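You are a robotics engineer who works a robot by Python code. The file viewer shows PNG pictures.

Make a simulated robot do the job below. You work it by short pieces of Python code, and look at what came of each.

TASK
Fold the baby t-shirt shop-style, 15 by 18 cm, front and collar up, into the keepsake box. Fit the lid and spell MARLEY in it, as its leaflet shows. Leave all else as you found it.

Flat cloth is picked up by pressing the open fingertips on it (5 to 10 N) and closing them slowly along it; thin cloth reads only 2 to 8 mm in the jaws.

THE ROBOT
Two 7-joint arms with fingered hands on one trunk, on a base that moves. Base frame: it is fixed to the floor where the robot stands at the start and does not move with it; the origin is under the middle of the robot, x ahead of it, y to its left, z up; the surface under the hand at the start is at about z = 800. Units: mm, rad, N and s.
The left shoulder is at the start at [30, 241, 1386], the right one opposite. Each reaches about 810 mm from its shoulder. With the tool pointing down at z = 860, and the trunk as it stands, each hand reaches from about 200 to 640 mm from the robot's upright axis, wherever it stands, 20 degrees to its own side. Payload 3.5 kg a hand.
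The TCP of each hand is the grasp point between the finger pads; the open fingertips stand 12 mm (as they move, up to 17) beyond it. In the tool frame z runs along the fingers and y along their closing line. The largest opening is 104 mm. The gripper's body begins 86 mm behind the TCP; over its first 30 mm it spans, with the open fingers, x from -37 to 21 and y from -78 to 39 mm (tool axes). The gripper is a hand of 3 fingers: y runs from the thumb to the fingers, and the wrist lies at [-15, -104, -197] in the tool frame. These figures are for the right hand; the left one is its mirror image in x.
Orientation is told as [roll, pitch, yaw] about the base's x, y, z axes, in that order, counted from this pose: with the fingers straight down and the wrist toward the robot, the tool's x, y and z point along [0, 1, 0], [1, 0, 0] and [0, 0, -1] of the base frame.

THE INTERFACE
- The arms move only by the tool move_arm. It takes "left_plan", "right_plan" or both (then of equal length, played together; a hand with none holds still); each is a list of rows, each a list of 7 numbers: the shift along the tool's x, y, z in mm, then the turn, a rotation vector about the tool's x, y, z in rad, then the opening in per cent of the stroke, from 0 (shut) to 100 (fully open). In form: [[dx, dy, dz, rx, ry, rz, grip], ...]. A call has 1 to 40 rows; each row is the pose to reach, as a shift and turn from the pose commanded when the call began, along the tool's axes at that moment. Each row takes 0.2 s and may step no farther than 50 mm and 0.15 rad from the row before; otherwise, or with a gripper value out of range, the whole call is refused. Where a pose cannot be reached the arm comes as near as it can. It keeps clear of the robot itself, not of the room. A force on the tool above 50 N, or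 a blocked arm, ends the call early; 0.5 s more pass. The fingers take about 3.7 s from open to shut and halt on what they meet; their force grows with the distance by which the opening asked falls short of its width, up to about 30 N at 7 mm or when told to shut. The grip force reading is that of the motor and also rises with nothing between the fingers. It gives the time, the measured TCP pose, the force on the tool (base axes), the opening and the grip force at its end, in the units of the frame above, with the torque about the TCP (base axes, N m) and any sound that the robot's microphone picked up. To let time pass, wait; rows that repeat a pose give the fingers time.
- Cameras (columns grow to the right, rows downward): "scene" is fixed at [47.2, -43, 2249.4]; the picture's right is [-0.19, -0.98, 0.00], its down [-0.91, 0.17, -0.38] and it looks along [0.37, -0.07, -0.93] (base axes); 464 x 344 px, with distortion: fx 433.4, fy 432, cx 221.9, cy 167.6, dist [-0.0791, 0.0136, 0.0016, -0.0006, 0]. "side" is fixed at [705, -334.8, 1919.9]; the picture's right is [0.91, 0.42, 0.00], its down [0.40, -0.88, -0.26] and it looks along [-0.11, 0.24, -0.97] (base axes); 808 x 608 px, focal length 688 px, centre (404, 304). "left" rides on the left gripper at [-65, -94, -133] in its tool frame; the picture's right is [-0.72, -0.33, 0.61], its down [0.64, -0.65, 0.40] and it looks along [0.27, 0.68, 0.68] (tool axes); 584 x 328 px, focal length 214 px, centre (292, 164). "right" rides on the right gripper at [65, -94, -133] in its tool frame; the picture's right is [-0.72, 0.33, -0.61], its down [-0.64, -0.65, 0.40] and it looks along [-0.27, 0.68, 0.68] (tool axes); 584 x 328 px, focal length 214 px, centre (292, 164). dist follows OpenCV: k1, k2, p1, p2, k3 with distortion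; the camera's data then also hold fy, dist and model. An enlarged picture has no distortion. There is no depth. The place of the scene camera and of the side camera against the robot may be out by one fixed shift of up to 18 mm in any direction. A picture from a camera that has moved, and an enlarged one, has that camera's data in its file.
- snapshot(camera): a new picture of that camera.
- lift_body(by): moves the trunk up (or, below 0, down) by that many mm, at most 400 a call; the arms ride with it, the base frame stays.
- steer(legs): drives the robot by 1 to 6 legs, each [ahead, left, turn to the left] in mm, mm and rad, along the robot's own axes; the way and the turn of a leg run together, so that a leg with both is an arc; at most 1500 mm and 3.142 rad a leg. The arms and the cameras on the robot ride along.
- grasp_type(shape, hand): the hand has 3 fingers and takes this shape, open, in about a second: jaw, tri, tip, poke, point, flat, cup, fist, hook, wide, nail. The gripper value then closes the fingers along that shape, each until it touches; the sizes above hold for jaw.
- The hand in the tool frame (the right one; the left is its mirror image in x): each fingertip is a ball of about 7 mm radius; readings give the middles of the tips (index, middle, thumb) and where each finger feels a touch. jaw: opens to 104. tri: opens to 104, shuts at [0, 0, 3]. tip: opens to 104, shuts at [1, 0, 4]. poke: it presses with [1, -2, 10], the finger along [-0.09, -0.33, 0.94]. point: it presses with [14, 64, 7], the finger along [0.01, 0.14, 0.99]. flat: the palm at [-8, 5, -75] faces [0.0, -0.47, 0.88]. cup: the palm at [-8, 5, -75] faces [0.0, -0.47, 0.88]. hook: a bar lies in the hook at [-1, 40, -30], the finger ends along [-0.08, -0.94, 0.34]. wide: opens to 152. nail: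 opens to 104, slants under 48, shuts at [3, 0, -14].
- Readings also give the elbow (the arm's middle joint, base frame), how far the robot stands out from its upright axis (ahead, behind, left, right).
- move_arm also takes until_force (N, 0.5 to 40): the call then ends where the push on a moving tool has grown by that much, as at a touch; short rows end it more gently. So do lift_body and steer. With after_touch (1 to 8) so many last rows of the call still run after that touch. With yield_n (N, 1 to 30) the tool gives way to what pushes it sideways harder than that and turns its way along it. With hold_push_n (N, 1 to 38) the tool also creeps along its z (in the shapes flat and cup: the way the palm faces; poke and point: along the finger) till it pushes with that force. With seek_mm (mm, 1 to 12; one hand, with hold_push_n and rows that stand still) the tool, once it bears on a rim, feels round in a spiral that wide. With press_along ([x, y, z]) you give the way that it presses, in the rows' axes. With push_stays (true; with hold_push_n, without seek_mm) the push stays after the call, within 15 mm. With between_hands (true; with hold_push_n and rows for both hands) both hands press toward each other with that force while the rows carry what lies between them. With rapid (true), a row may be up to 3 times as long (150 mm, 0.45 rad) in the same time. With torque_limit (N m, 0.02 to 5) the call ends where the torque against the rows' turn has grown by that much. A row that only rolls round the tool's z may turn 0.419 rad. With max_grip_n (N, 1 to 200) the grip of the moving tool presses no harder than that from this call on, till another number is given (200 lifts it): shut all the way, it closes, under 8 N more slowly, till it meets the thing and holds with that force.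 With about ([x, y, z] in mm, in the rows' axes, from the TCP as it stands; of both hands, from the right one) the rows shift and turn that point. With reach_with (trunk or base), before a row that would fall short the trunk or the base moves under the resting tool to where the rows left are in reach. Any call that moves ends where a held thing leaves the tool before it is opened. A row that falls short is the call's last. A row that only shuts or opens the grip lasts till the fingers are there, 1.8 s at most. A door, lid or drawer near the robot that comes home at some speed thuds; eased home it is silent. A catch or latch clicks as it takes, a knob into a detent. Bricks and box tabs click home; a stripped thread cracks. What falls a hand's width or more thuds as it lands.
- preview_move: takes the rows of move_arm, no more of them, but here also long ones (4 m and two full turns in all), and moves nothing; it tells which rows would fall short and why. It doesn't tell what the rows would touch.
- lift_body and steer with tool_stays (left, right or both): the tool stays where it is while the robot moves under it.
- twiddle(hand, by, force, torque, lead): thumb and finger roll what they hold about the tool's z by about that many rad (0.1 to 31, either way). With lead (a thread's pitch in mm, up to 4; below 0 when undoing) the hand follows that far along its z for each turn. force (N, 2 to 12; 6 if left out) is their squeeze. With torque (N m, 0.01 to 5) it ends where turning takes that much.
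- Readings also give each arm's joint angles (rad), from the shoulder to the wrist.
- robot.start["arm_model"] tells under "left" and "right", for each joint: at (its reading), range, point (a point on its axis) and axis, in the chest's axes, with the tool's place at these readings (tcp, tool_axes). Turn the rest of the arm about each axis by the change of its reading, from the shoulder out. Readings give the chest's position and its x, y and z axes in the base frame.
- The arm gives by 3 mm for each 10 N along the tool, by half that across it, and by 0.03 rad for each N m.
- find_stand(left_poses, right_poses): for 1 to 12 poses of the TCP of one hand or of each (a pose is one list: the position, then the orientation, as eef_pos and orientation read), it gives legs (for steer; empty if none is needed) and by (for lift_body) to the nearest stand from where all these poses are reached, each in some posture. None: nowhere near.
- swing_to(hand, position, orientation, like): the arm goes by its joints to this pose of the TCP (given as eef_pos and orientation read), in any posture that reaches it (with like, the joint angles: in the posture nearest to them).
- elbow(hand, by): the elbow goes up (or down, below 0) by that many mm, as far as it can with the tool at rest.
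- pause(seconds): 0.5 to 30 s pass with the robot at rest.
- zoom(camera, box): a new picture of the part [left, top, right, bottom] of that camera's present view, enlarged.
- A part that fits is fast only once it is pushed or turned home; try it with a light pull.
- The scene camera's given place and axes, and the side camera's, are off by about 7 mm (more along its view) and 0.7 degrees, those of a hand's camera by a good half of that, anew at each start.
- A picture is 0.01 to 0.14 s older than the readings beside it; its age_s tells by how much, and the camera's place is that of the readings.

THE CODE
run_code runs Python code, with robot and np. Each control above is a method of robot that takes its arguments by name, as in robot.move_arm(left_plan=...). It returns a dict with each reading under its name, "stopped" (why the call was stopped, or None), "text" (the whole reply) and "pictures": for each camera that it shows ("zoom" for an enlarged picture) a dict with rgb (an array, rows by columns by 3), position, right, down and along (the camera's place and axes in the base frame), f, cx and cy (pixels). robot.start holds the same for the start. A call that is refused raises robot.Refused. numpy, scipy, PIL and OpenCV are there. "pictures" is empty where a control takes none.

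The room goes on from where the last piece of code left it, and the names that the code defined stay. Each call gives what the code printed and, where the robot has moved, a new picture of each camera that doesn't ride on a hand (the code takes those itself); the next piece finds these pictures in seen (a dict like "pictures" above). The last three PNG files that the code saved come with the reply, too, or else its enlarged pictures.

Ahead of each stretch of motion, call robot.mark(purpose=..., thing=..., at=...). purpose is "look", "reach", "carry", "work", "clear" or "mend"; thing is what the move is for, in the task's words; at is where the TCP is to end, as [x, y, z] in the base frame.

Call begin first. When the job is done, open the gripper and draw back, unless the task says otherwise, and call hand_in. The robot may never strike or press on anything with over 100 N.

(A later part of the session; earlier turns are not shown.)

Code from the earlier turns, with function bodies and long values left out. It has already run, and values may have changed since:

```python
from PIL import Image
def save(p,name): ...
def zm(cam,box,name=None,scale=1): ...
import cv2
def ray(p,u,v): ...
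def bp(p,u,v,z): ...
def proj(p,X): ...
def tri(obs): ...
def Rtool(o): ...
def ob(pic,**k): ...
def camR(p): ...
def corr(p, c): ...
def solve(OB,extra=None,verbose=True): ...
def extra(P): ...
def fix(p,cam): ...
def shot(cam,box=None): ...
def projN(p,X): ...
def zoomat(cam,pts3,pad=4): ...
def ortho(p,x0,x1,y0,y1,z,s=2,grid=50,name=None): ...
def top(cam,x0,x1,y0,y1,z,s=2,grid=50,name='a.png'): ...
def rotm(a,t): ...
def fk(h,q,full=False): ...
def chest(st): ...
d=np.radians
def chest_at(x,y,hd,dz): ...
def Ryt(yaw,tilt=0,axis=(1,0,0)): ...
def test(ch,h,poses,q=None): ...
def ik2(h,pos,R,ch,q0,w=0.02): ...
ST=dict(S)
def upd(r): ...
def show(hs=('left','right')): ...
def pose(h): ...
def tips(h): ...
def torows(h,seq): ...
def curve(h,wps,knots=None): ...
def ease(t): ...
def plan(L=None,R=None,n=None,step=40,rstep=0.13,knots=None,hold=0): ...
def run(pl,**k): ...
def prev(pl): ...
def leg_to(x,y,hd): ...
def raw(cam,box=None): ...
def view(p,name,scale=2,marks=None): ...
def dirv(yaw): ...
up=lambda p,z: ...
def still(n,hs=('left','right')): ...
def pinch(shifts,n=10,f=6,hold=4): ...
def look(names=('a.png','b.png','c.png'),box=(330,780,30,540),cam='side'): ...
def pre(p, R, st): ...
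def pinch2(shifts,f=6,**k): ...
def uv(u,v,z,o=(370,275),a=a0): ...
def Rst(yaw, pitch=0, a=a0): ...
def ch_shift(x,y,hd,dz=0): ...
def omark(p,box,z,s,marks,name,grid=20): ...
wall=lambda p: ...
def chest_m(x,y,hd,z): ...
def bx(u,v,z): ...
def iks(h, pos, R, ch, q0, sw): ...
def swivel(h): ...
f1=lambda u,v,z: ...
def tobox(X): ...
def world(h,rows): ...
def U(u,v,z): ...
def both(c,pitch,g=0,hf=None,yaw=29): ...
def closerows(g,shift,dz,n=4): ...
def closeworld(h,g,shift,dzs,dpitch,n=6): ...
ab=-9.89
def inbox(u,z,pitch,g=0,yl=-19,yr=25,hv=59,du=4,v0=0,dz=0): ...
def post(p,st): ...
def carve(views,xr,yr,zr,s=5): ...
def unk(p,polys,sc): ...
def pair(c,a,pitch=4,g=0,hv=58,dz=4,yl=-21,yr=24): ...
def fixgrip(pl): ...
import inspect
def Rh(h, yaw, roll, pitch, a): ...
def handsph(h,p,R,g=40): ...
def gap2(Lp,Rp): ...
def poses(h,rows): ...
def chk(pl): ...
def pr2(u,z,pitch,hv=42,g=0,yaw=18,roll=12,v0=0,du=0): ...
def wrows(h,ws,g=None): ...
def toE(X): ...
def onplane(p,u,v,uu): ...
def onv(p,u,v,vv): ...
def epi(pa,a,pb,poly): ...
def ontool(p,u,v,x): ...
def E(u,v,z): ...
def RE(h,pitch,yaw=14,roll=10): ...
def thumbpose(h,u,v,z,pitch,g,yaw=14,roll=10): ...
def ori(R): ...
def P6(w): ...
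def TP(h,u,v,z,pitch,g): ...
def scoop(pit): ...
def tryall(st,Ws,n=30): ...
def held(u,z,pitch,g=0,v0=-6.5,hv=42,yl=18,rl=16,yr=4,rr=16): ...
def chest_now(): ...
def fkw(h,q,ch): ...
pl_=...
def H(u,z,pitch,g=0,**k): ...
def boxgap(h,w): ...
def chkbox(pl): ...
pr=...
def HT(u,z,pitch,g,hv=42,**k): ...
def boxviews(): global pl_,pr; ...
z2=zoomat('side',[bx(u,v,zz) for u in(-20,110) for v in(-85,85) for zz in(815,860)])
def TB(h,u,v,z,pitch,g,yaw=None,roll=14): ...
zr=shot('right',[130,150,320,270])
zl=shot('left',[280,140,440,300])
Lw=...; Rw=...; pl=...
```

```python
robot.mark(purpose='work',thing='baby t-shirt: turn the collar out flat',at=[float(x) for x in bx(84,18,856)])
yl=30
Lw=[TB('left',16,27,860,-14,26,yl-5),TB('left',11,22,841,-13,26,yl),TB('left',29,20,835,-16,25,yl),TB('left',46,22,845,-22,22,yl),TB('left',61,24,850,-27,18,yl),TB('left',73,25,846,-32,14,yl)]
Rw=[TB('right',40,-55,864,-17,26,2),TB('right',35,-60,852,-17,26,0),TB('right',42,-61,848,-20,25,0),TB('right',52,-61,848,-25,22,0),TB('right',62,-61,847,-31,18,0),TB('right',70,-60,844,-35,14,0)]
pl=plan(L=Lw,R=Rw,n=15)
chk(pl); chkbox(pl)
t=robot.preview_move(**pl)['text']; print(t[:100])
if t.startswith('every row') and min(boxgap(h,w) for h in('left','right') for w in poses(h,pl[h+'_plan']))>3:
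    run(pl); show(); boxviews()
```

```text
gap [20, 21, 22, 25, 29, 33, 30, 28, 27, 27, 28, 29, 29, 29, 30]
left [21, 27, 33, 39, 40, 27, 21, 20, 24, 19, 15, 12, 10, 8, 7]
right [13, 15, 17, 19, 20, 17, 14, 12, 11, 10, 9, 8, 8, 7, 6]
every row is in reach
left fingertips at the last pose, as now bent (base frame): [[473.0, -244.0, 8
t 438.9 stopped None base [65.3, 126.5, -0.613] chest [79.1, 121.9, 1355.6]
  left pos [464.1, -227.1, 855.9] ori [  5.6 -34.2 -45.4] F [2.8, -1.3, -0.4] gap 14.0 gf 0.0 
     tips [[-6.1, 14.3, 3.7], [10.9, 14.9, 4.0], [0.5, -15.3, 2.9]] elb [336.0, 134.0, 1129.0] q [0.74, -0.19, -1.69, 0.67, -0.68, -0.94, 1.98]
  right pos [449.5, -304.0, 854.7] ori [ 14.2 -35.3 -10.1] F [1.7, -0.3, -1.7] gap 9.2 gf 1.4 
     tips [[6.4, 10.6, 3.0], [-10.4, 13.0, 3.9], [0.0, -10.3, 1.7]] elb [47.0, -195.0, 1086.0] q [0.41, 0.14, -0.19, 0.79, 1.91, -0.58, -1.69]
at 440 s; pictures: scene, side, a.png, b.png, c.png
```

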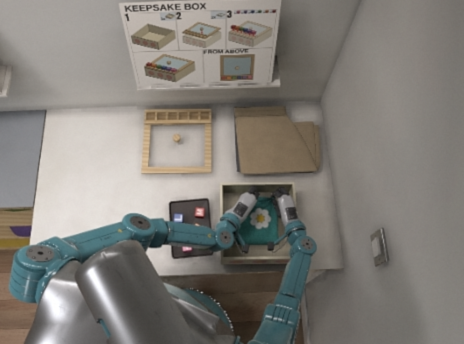

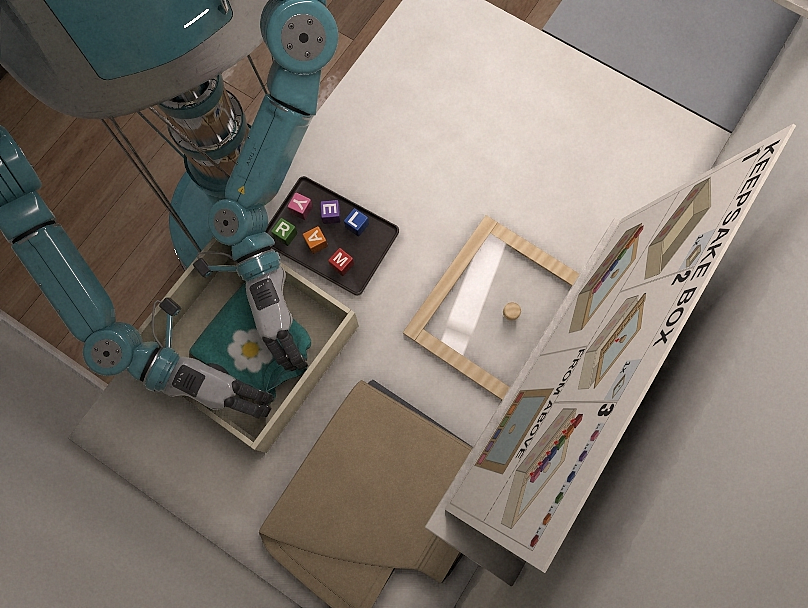

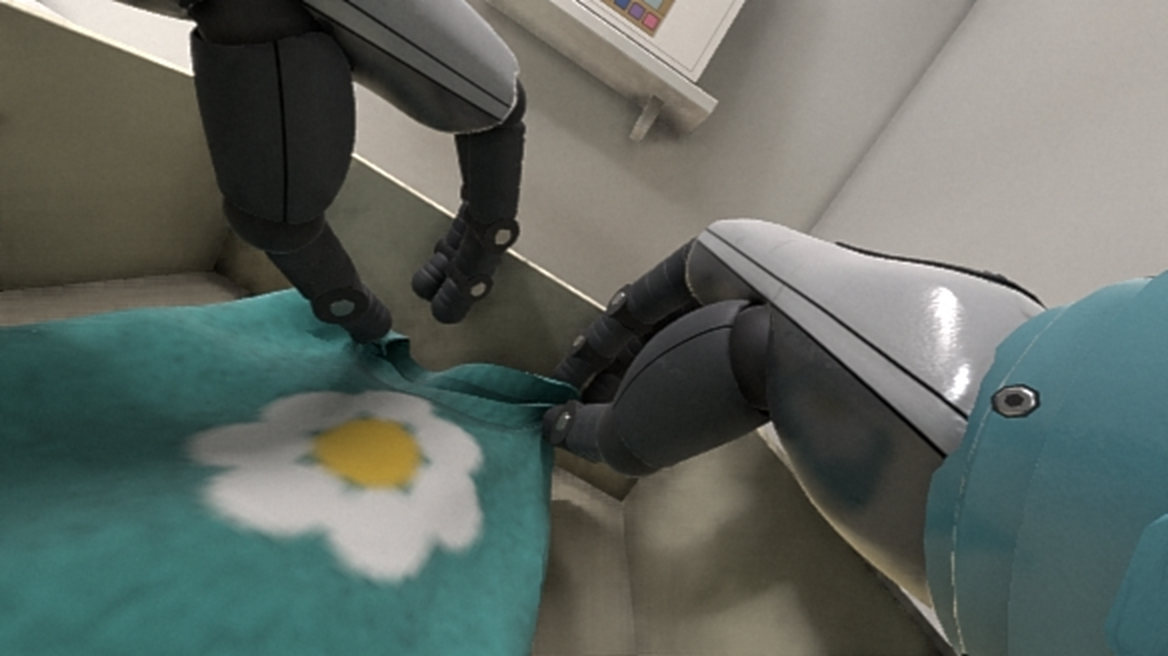

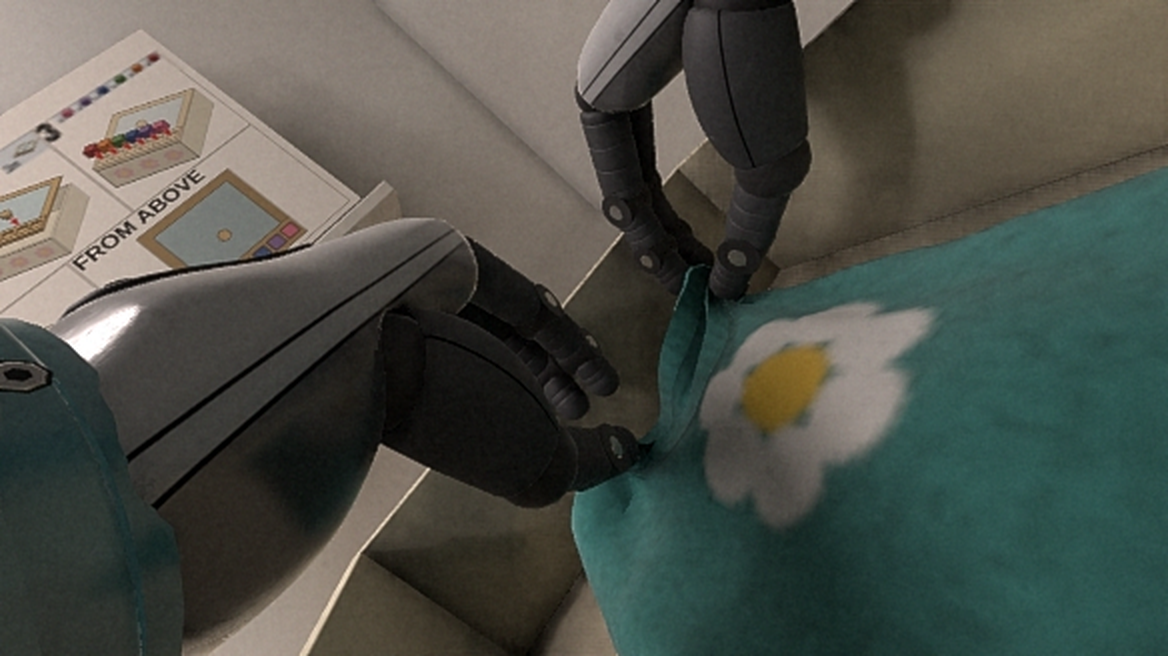

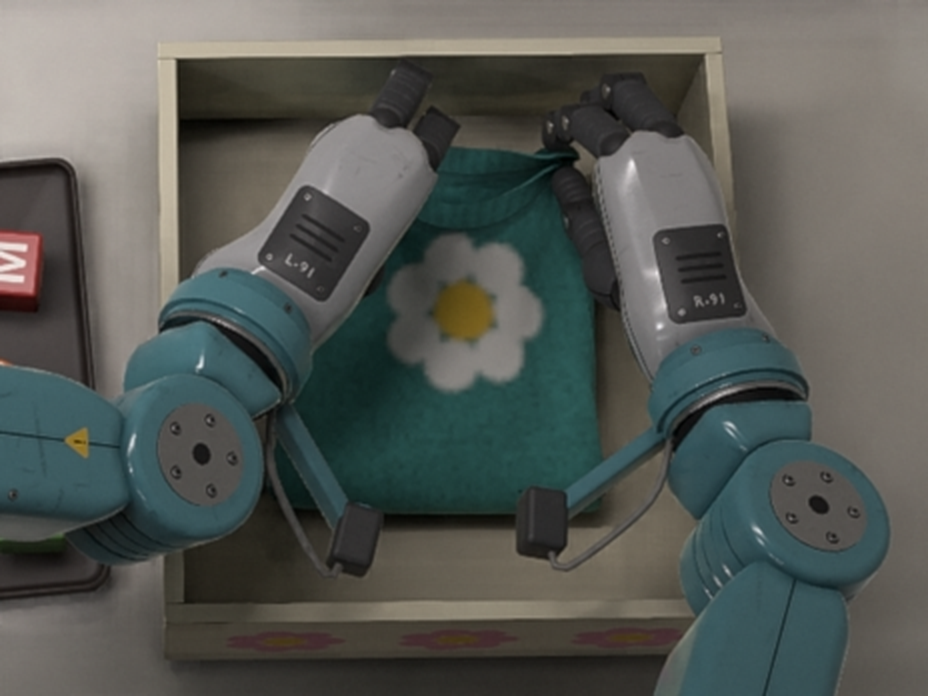

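```python
robot.mark(purpose='clear',thing='baby t-shirt: hands out of the box',at=[float(x) for x in bx(30,-70,975)])
pL,RL=pose('left'); pR,RR=pose('right')
Rw=[(pR-RR[:,1]*6+[0,0,8],RR,26),(pR-RR[:,1]*7+[0,0,40],RR,28),(bx(35,-68,970),Rh('right',6,12,-16,ab),30)]
Lw=[(pL+[0,0,8],RL,16),(pL+[0,0,40],RL,24),(bx(95,70,975),Rh('left',18,8,-16,ab),34)]
pl=plan(L=Lw,R=Rw,n=10,knots=[0,0.22,0.5,1]); 
pl['right_plan'][0][6]=24; pl['right_plan'][1][6]=26
chk(pl); chkbox(pl); print([round(r_[6]) for r_ in pl['right_plan']])
t=robot.preview_move(**pl)['text']; print(t[:100])
if t.startswith('every row') and min(boxgap(h,w) for h in('left','right') for w in poses(h,pl[h+'_plan']))>1:
    run(pl); show(); boxviews(); print(wall(ST['right_elbow']))
```

```text
gap [29, 29, 28, 28, 28, 25, 32, 45, 59, 69]
left [7, 8, 11, 11, 15, 28, 44, 60, 73, 78]
right [6, 8, 11, 16, 17, 29, 48, 62, 71, 79]
[24, 26, 26, 27, 28, 29, 29, 30, 30, 30]
every row is in reach
left fingertips at the last pose, as now bent (base frame): [[495.0, -190.0, 9
t 443.3 stopped None base [65.3, 126.6, -0.613] chest [79.3, 121.9, 1355.2]
  left pos [485.6, -177.9, 975.4] ori [ -2.5 -17.7 -28.5] F [0.5, -1.6, -0.4] gap 34.2 gf 0.0 
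     tips [[-6.2, 24.1, 3.0], [11.0, 24.3, 4.1], [0.5, -25.9, 3.1]] elb [420.0, 191.0, 1146.0] q [0.83, 0.13, -1.34, 1.49, -0.14, -1.39, 1.47]
  right pos [402.9, -304.2, 969.8] ori [ 10.3 -17.   -3.8] F [0.8, 0.1, -0.4] gap 29.8 gf 0.1 
     tips [[6.2, 22.9, 4.4], [-11.5, 22.5, 4.6], [-0.3, -24.3, 3.3]] elb [-32.0, -299.0, 1139.0] q [0.49, 0.65, -0.67, 1.58, 1.04, -0.65, -0.12]
151.72223719908283
at 443 s; pictures: scene, side, a.png, b.png, c.png
```

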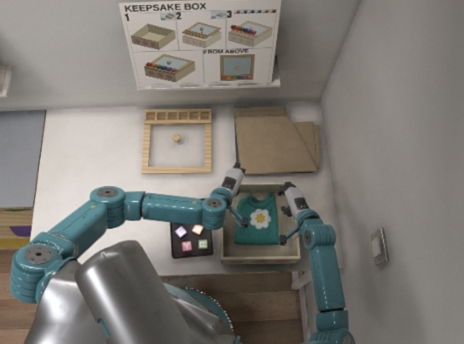

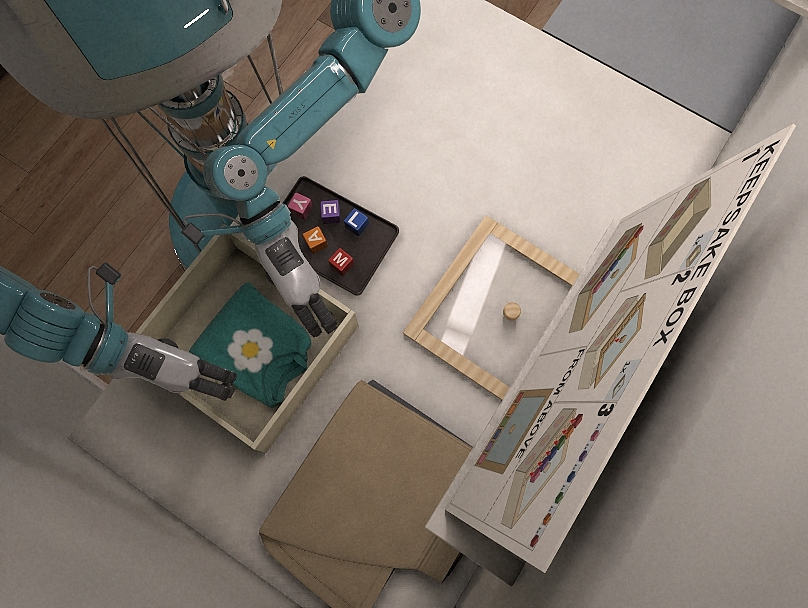

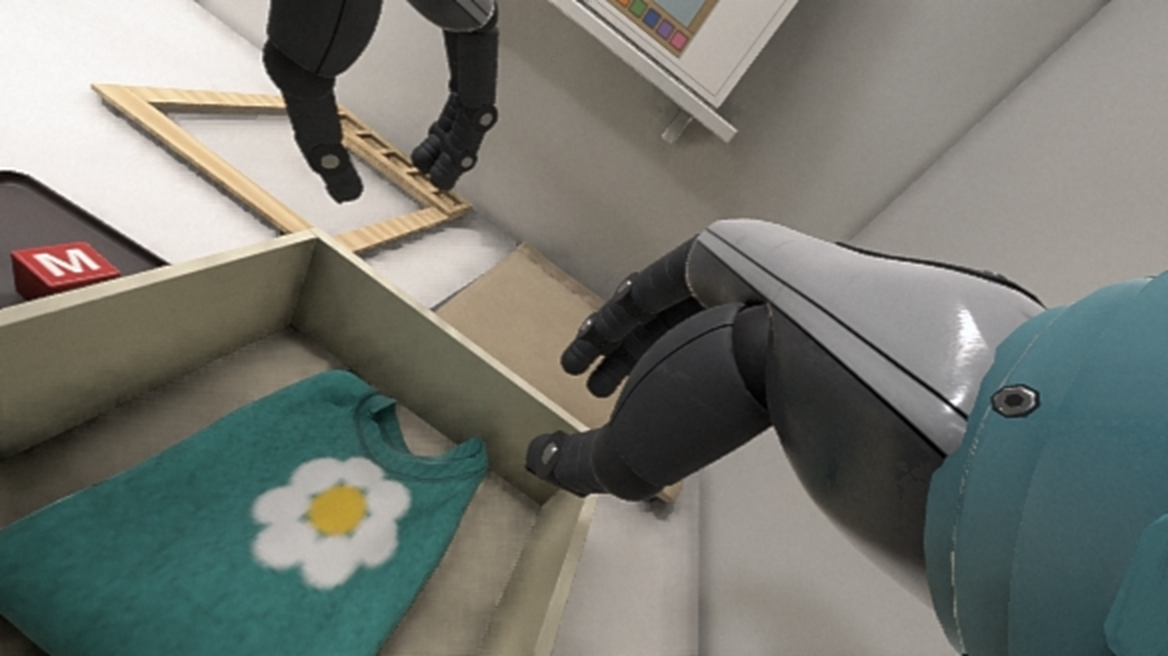

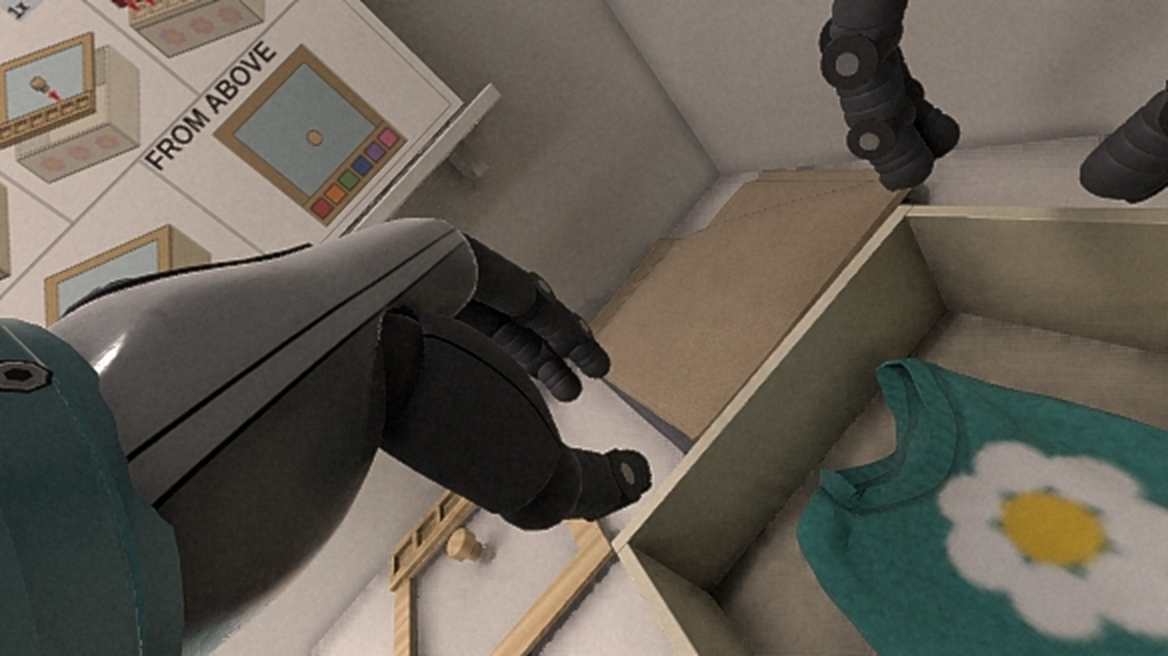

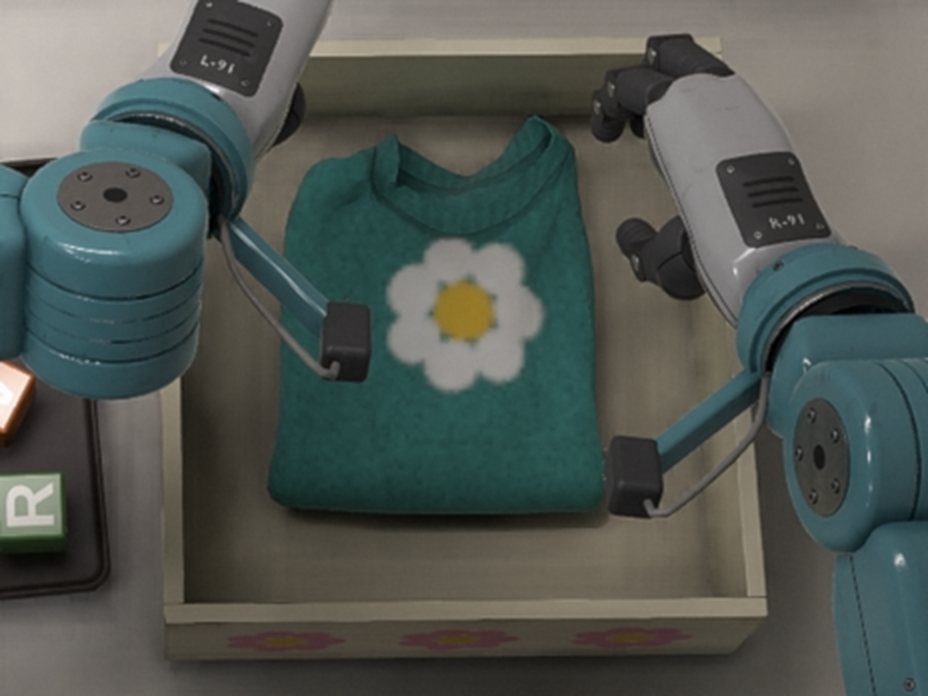

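```python
def boxortho(p,z,name,s=3,lim=135,grid=25,c=None,a=None):
    us=lim-(np.arange(int(2*lim*s))+.5)/s
    Uu,Vv=np.meshgrid(us,us,indexing='ij')
    c=bx(0,0,0) if c is None else c; a=ab if a is None else a
    X=np.array(c)[None,None]*[1,1,0]+Uu[...,None]*dirv(a)+Vv[...,None]*dirv(a+90)+[0,0,z]
    q=projN(p,X)-0.5
    im=cv2.remap(p['rgb'].astype(np.uint8),q[...,0].astype(np.float32),q[...,1].astype(np.float32),cv2.INTER_CUBIC); raw=im.copy()
    if grid:
        ov=im.copy()
        for t in range(-int(lim//grid)*grid,int(lim)+1,grid):
            r=int((lim-t)*s); cv2.line(ov,(0,r),(im.shape[1],r),(255,255,0),1); cv2.line(ov,(r,0),(r,im.shape[0]),(255,255,0),1)
        im=cv2.addWeighted(im,.75,ov,.25,0)
        for t in range(-int(lim//grid)*grid,int(lim)+1,grid):
            r=int((lim-t)*s); cv2.putText(im,str(t),(2,r-2),0,.4,(255,0,0),1); cv2.putText(im,str(t),(r+2,12),0,.4,(255,0,0),1)
    if name: Image.fromarray(im).save(name)
    return raw
zs=zoomat('side',[bx(u,v,zz) for u in(-130,130) for v in(-130,130) for zz in(808,890)])
zc=zoomat('scene',[bx(u,v,zz) for u in(-130,130) for v in(-130,130) for zz in(808,890)])
boxortho(zs,822,'a.png'); boxortho(zc,822,'b.png')
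for nm,a,b_ in(('Rtip',(478,438),(884,364)),('Ltip',(396,399),(822,474)),('daisy',(338,512),(1053,527))):
    X,e=tri([(pr,a[0]/2,a[1]/2),(pl_,b_[0]/2,b_[1]/2)]); print(nm,tobox(X),np.round(e,1))
```

```text
Rtip [ 98.2 -46.8 853.3] [1.7 1.7]
Ltip [104.3  16.4 826.4] [0.6 0.6]
daisy [ 15.9 -12.  842.1] [1.1 1.1]
at 443 s; pictures: a.png, b.png
```

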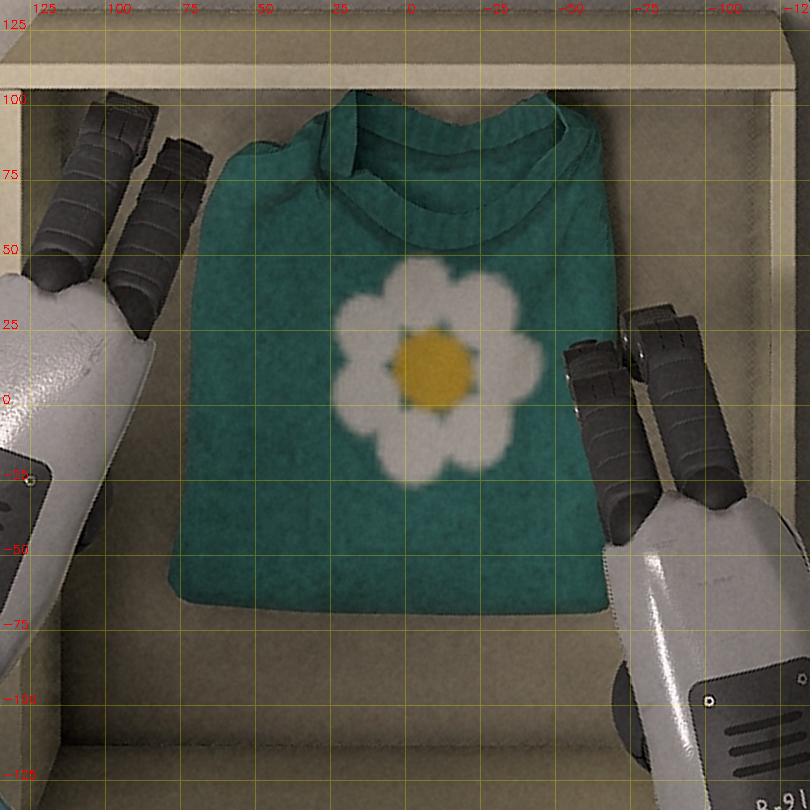

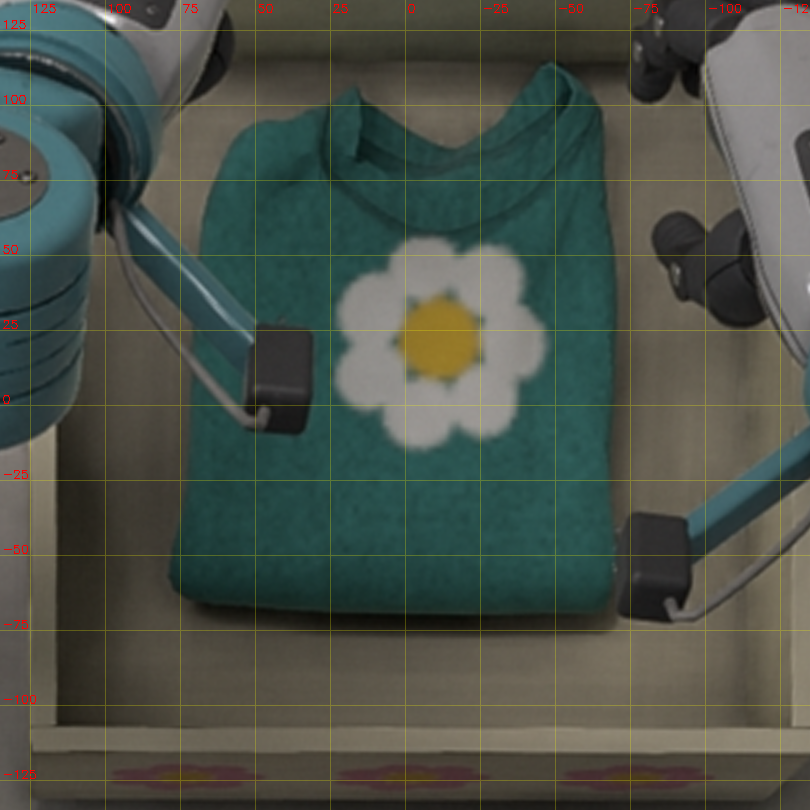

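```python
zr=shot('right',[150,170,270,260]); view(zr,'a.png',2)
zl=shot('left',[385,165,525,290]); view(zl,'b.png',2)
z2=zoomat('side',[bx(u,v,zz) for u in(30,115) for v in(-80,80) for zz in(815,850)]); view(z2,'c.png',1)
```

```text
at 443 s; pictures: a.png, b.png, c.png
```

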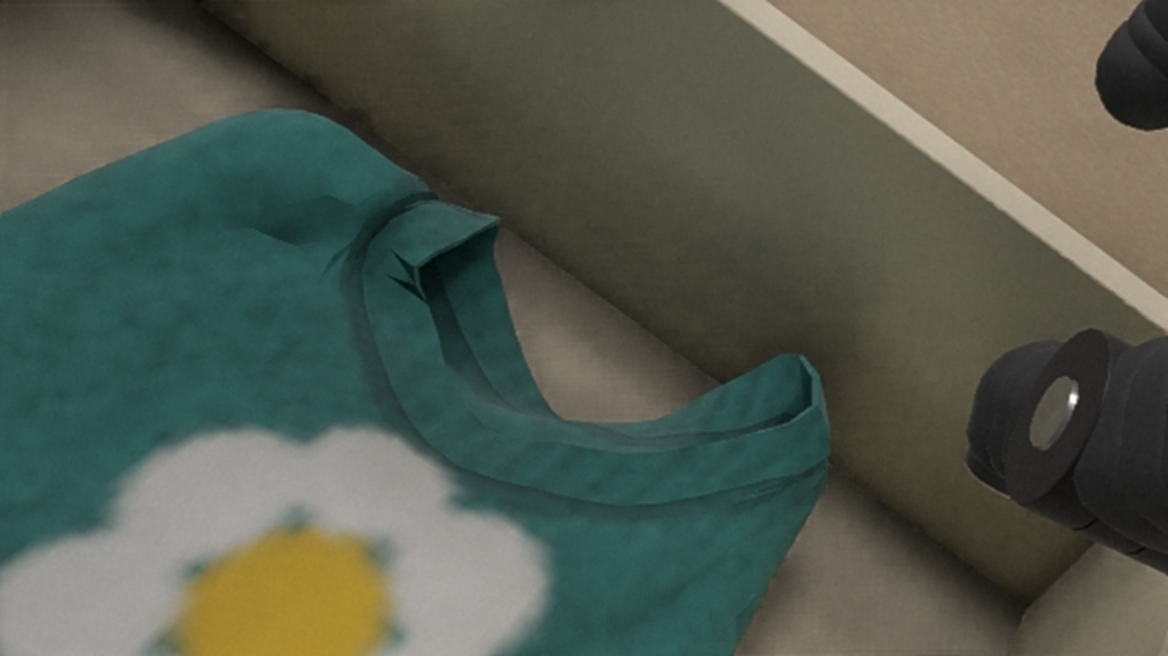

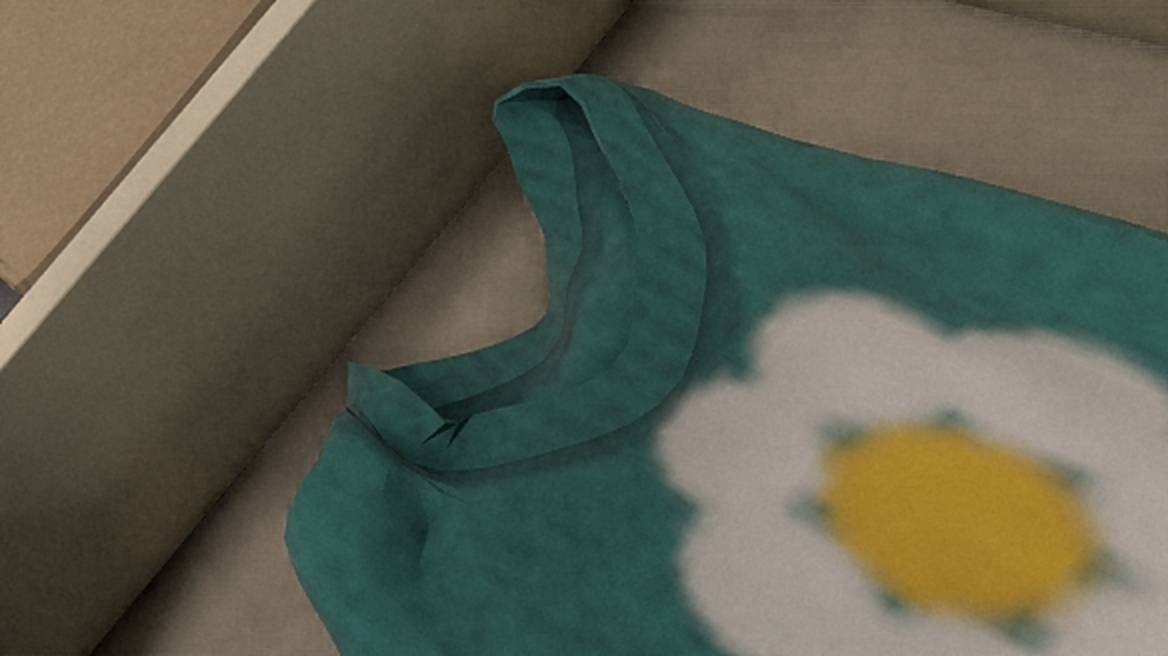

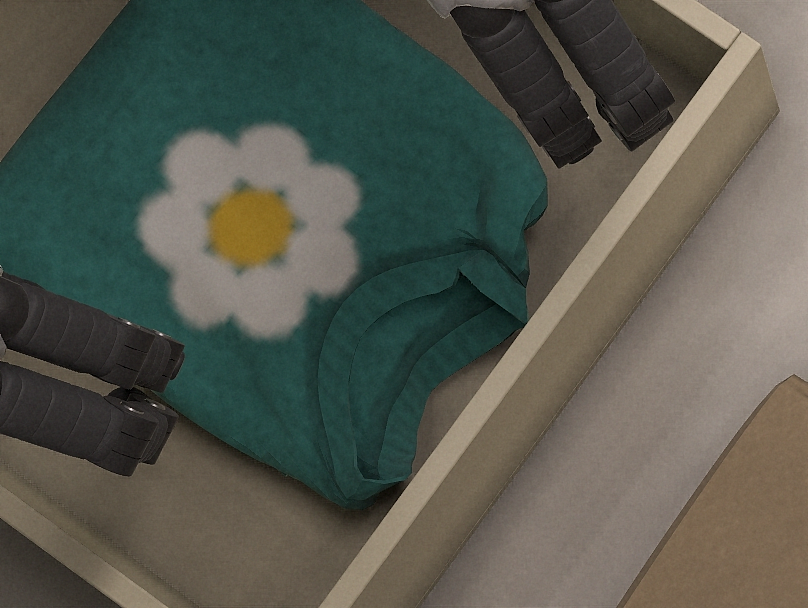

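```python
z=shot('scene',[115,0,290,95]); view(z,'a.png',2)
zl=shot('left',[0,0,260,150]); view(zl,'b.png',2)
lc=np.array([745.9,-12.2,0])
zs=zoomat('side',[lc+[a,b_,812] for a in(-150,110) for b_ in(-150,150)]); boxortho(zs,812,'c.png',s=3,lim=140,c=lc,a=-9.9)
```

```text
at 443 s; pictures: a.png, b.png, c.png
```

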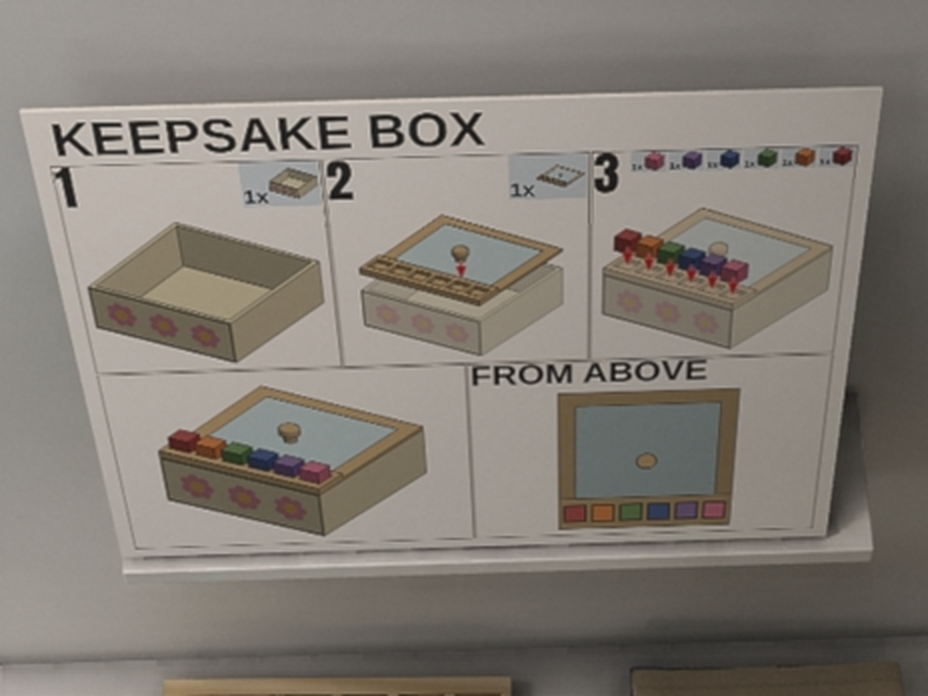

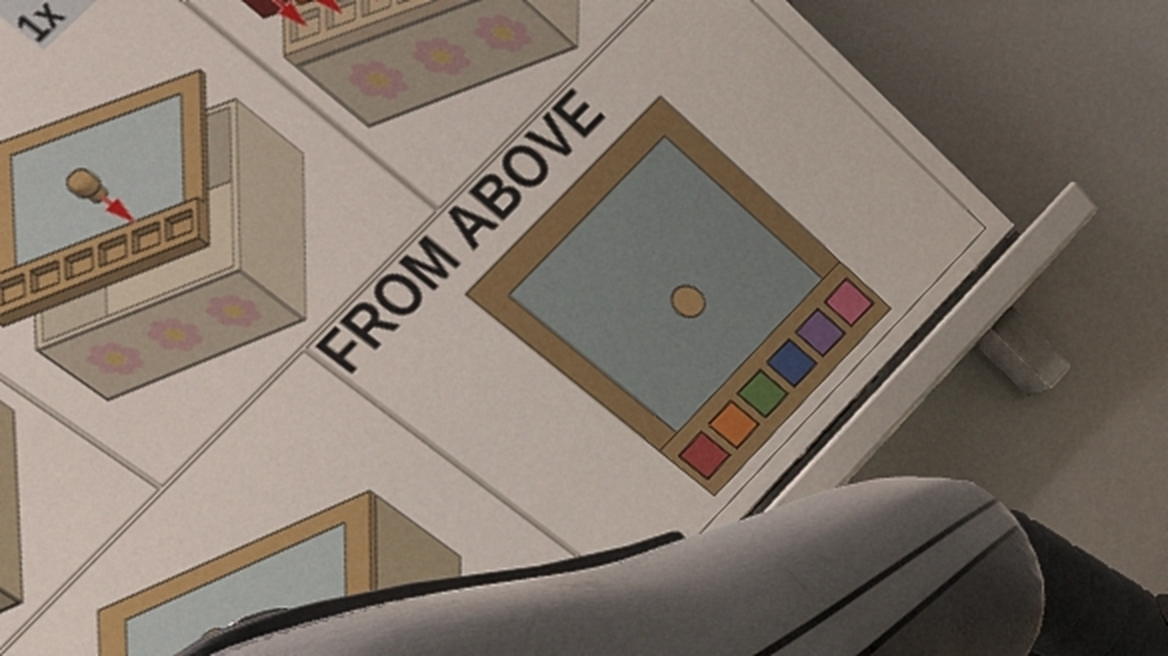

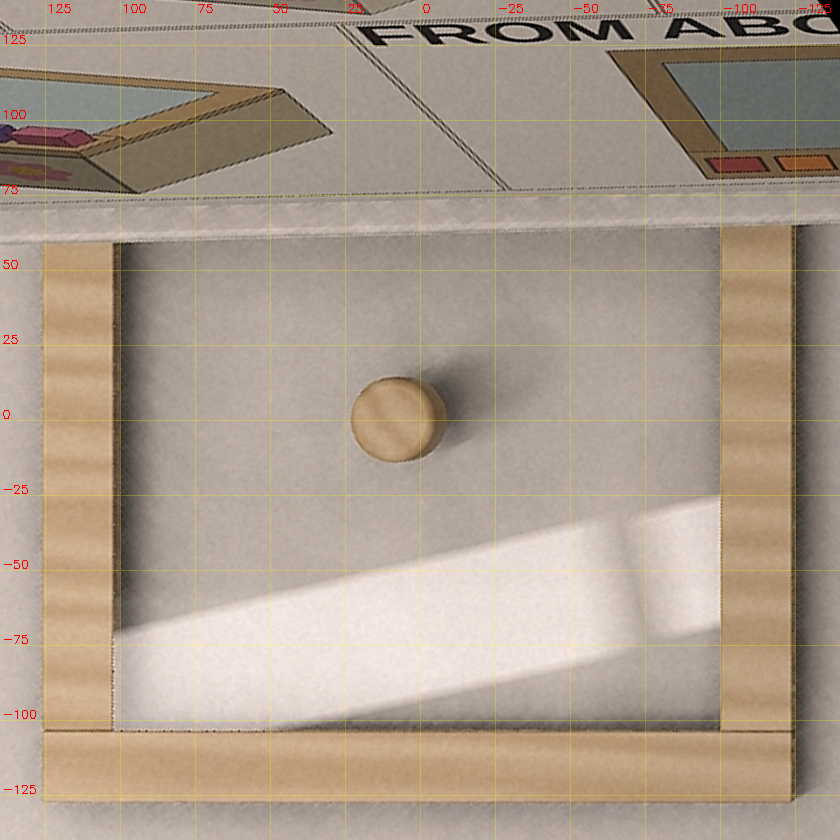

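```python
kc=lc+dirv(-9.9+90)*1.0; print(kc)
b=ST['robot x, y, heading']
for cz in(1270,1230):
    ch=chest_m(b[0],b[1],b[2],cz)
    for ps in(5,20,35):
        out=[]
        for p,y in((kc+[0,0,833],ps),(np.array([560,-110,950]),ps-90),(bx(0,0,945),ps-180),(bx(0,0,916),ps-180)):
            q0=np.array([0.8,0.1,-1.2,1.2,0.5,-1.2,np.radians(y+60)])
            q,er,w_,Ps=iks('left',p,Rtool([0,0,d(y)]),ch,q0,55)
            out.append('e%.0f r%.0f q5 %.1f q6 %.1f q7 %.1f ez%.0f'%(er,np.linalg.norm(Ps[5]-Ps[1]),q[4],q[5],q[6],Ps[3][2]))
        print(cz,ps,' | '.join(out))
```

```text
[746.1 -11.2   0. ]
1270 5 e0 r547 q5 0.2 q6 -1.2 q7 1.3 ez1092 | e0 r452 q5 1.0 q6 -1.1 q7 -0.1 ez1102 | e5 r582 q5 1.8 q6 -1.5 q7 -1.8 ez1197 | e8 r582 q5 1.8 q6 -1.5 q7 -1.8 ez1184
1270 20 e0 r564 q5 0.2 q6 -1.3 q7 1.5 ez1106 | e0 r434 q5 0.8 q6 -1.2 q7 0.3 ez1096 | e0 r568 q5 1.6 q6 -1.4 q7 -1.4 ez1167 | e0 r576 q5 1.6 q6 -1.4 q7 -1.5 ez1162
1270 35 e2 r583 q5 0.6 q6 -1.2 q7 1.7 ez1145 | e0 r424 q5 0.6 q6 -1.3 q7 0.6 ez1093 | e0 r542 q5 1.5 q6 -1.3 q7 -1.1 ez1142 | e0 r549 q5 1.5 q6 -1.2 q7 -1.1 ez1134
1230 5 e0 r523 q5 0.2 q6 -1.3 q7 1.3 ez1056 | e0 r435 q5 1.0 q6 -1.2 q7 -0.0 ez1075 | e0 r580 q5 1.6 q6 -1.6 q7 -1.7 ez1166 | e2 r581 q5 1.7 q6 -1.6 q7 -1.8 ez1158
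1230 20 e0 r541 q5 0.2 q6 -1.4 q7 1.5 ez1066 | e0 r417 q5 0.8 q6 -1.3 q7 0.3 ez1070 | e0 r554 q5 1.6 q6 -1.5 q7 -1.3 ez1132 | e0 r559 q5 1.6 q6 -1.5 q7 -1.4 ez1122
1230 35 e0 r563 q5 0.2 q6 -1.5 q7 1.7 ez1084 | e0 r406 q5 0.6 q6 -1.4 q7 0.7 ez1067 | e0 r527 q5 1.5 q6 -1.3 q7 -1.0 ez1112 | e0 r532 q5 1.5 q6 -1.3 q7 -1.0 ez1101
at 443 s; pictures: none, as the robot has not moved
```

```python
zs=zoomat('side',[[x,y,834] for x in(320,485) for y in(-75,55)])
ortho(zs,315,485,-75,55,834,6,20,'a.png')
view(zs,'b.png',1)
```

```text
at 443 s; pictures: a.png, b.png
```

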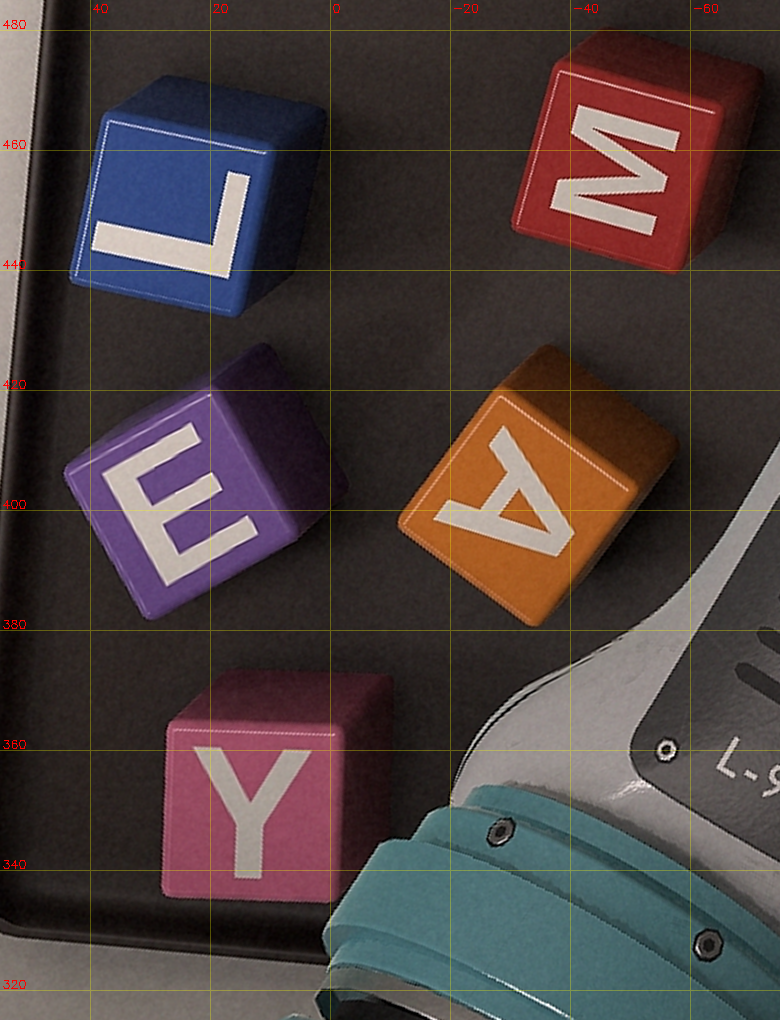

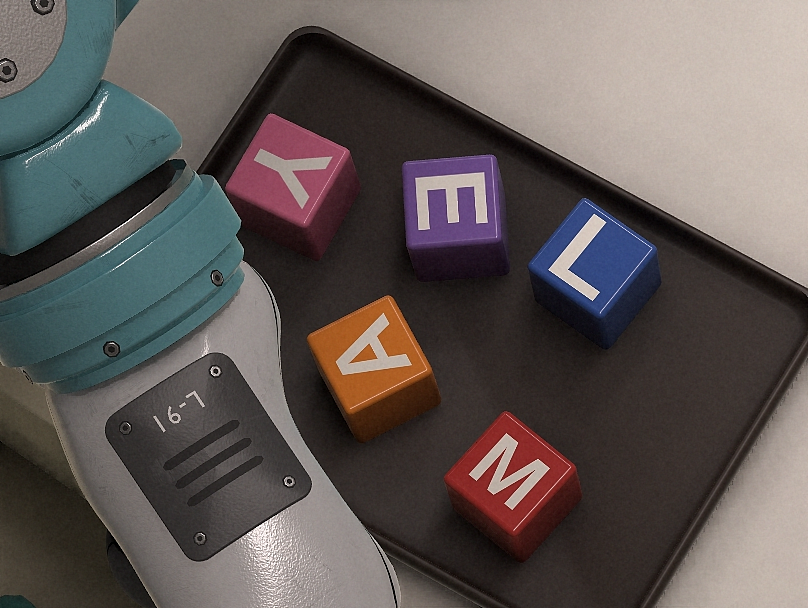

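```python
PS=22
Rw=[(np.array([290,-280,950.]),Rh('right',0,10,-22,-14),30),(np.array([168,-245,915.]),Rh('right',0,8,-24,-22),30)]
Lw=[(np.array([590,-105,1000.]),Rh('left',0,4,-7,-3),45),(np.array([688,-30,1005.]),Rtool([0,0,d(PS)]),56)]
pl=plan(L=Lw,R=Rw,n=11); chkbox(pl)
ch=chest_now(); q=np.array(ST['right_joint angles'])
for sw in(50,65):
    o=[]
    for w in poses('right',pl['right_plan']):
        q_,er,w_,Ps=iks('right',w[0],w[1],ch,q,sw); o.append(int(wall(Ps[3])))
    print(sw,o,q_.round(2))
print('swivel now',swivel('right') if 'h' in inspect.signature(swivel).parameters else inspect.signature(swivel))
print(robot.preview_move(**pl)['text'][:300])
```

```text
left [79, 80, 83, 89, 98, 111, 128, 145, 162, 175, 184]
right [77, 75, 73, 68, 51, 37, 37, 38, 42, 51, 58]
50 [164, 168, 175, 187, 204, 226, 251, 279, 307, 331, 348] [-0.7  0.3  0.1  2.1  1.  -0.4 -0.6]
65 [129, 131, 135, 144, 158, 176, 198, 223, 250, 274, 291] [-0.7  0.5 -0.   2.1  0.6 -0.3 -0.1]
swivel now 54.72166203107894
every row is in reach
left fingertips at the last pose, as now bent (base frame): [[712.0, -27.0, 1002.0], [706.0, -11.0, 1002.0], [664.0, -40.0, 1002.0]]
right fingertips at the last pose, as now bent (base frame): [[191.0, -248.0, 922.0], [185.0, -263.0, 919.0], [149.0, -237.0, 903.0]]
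at 443 s; pictures: scene, side
```

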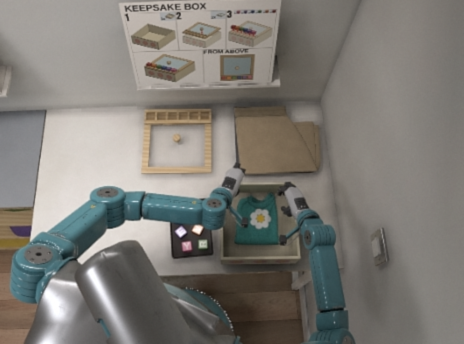

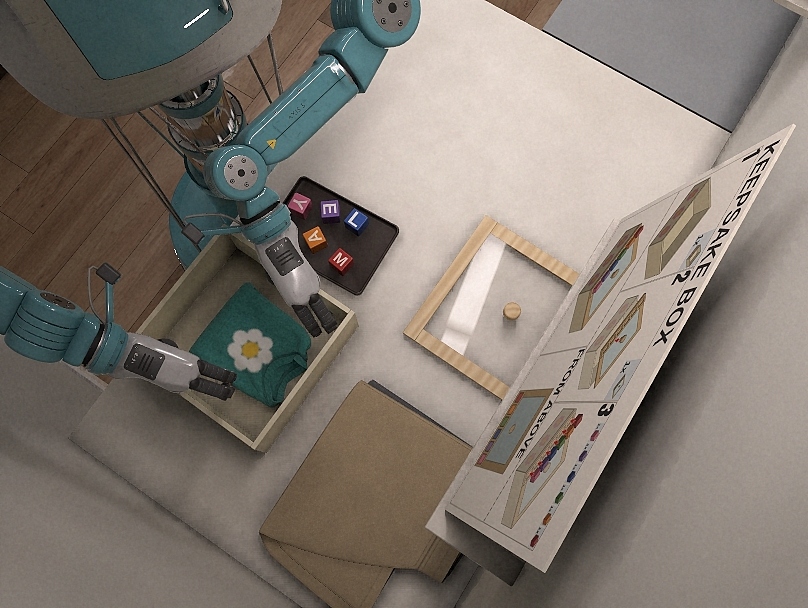

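```python
robot.mark(purpose='reach',thing='lid of the keepsake box (its knob)',at=[746,-11,834])
Rw=[(np.array([285,-282,952.]),Rh('right',0,10,-22,-14),30),(np.array([152,-250,915.]),Rh('right',0,8,-22,-25),30)]
pl=plan(L=Lw,R=Rw,n=11)
t=robot.preview_move(**pl)['text']; print(t[:100])
if t.startswith('every'):
    run(pl); show()
    upd(robot.lift_body(by=-122)); show()
    pl_=shot('left'); view(pl_,'a.png',2)
    zl=zoomat('left',[kc+[a,b_,zz] for a in(-25,25) for b_ in(-25,25) for zz in(805,845)]); view(zl,'b.png',2)
    zs=zoomat('side',[[x,y,834] for x in(320,485) for y in(-75,55)]); ortho(zs,315,485,-75,55,834,6,20,'c.png')
```

```text
every row is in reach
left fingertips at the last pose, as now bent (base frame): [[712.0, -27.0, 10
t 445.9 stopped None base [65.3, 126.5, -0.613] chest [79.1, 121.9, 1355.6]
  left pos [687.5, -30.6, 1005.4] ori [-0.2 -0.3 21.9] F [-1.9, -2.1, 0.7] gap 57.0 gf 0.1 
     tips [[-6.9, 34.3, 4.6], [11.0, 35.2, 4.7], [0.6, -36.1, 3.5]] elb [467.0, 199.0, 1195.0] q [0.99, 0.22, -0.89, 1.08, 0.14, -1.66, 1.53]
  right pos [151.7, -250.8, 915.2] ori [  8.1 -22.1 -25.2] F [1.6, -0.2, -1.1] gap 29.8 gf 0.1 
     tips [[6.2, 22.9, 4.4], [-11.5, 22.5, 4.6], [-0.3, -24.3, 3.3]] elb [-267.0, -134.0, 1157.0] q [-0.74, 0.59, -0.01, 2.15, 0.32, -0.25, 0.26]
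t 447.9 stopped None base [65.3, 126.6, -0.613] chest [98.7, 108.3, 1233.6]
  left pos [687.8, -30.5, 884.8] ori [-0.1  0.  21.8] F [-0.9, -2.0, 0.2] gap 57.0 gf 0.1 
     tips [[-6.9, 34.3, 4.6], [11.0, 35.2, 4.7], [0.6, -36.1, 3.5]] elb [436.0, 174.0, 1022.0] q [0.83, 0.06, -0.44, 1.24, -0.3, -1.72, 1.26]
  right pos [151.7, -249.9, 793.7] ori [  8.1 -22.  -25.1] F [1.7, -0.5, -1.4] gap 29.8 gf 0.1 
     tips [[6.2, 22.9, 4.4], [-11.5, 22.5, 4.6], [-0.3, -24.3, 3.3]] elb [-261.0, -136.0, 1049.0] q [-0.77, 0.58, 0.01, 2.18, 0.28, -0.2, 0.27]
at 448 s; pictures: scene, side, a.png, b.png, c.png
```

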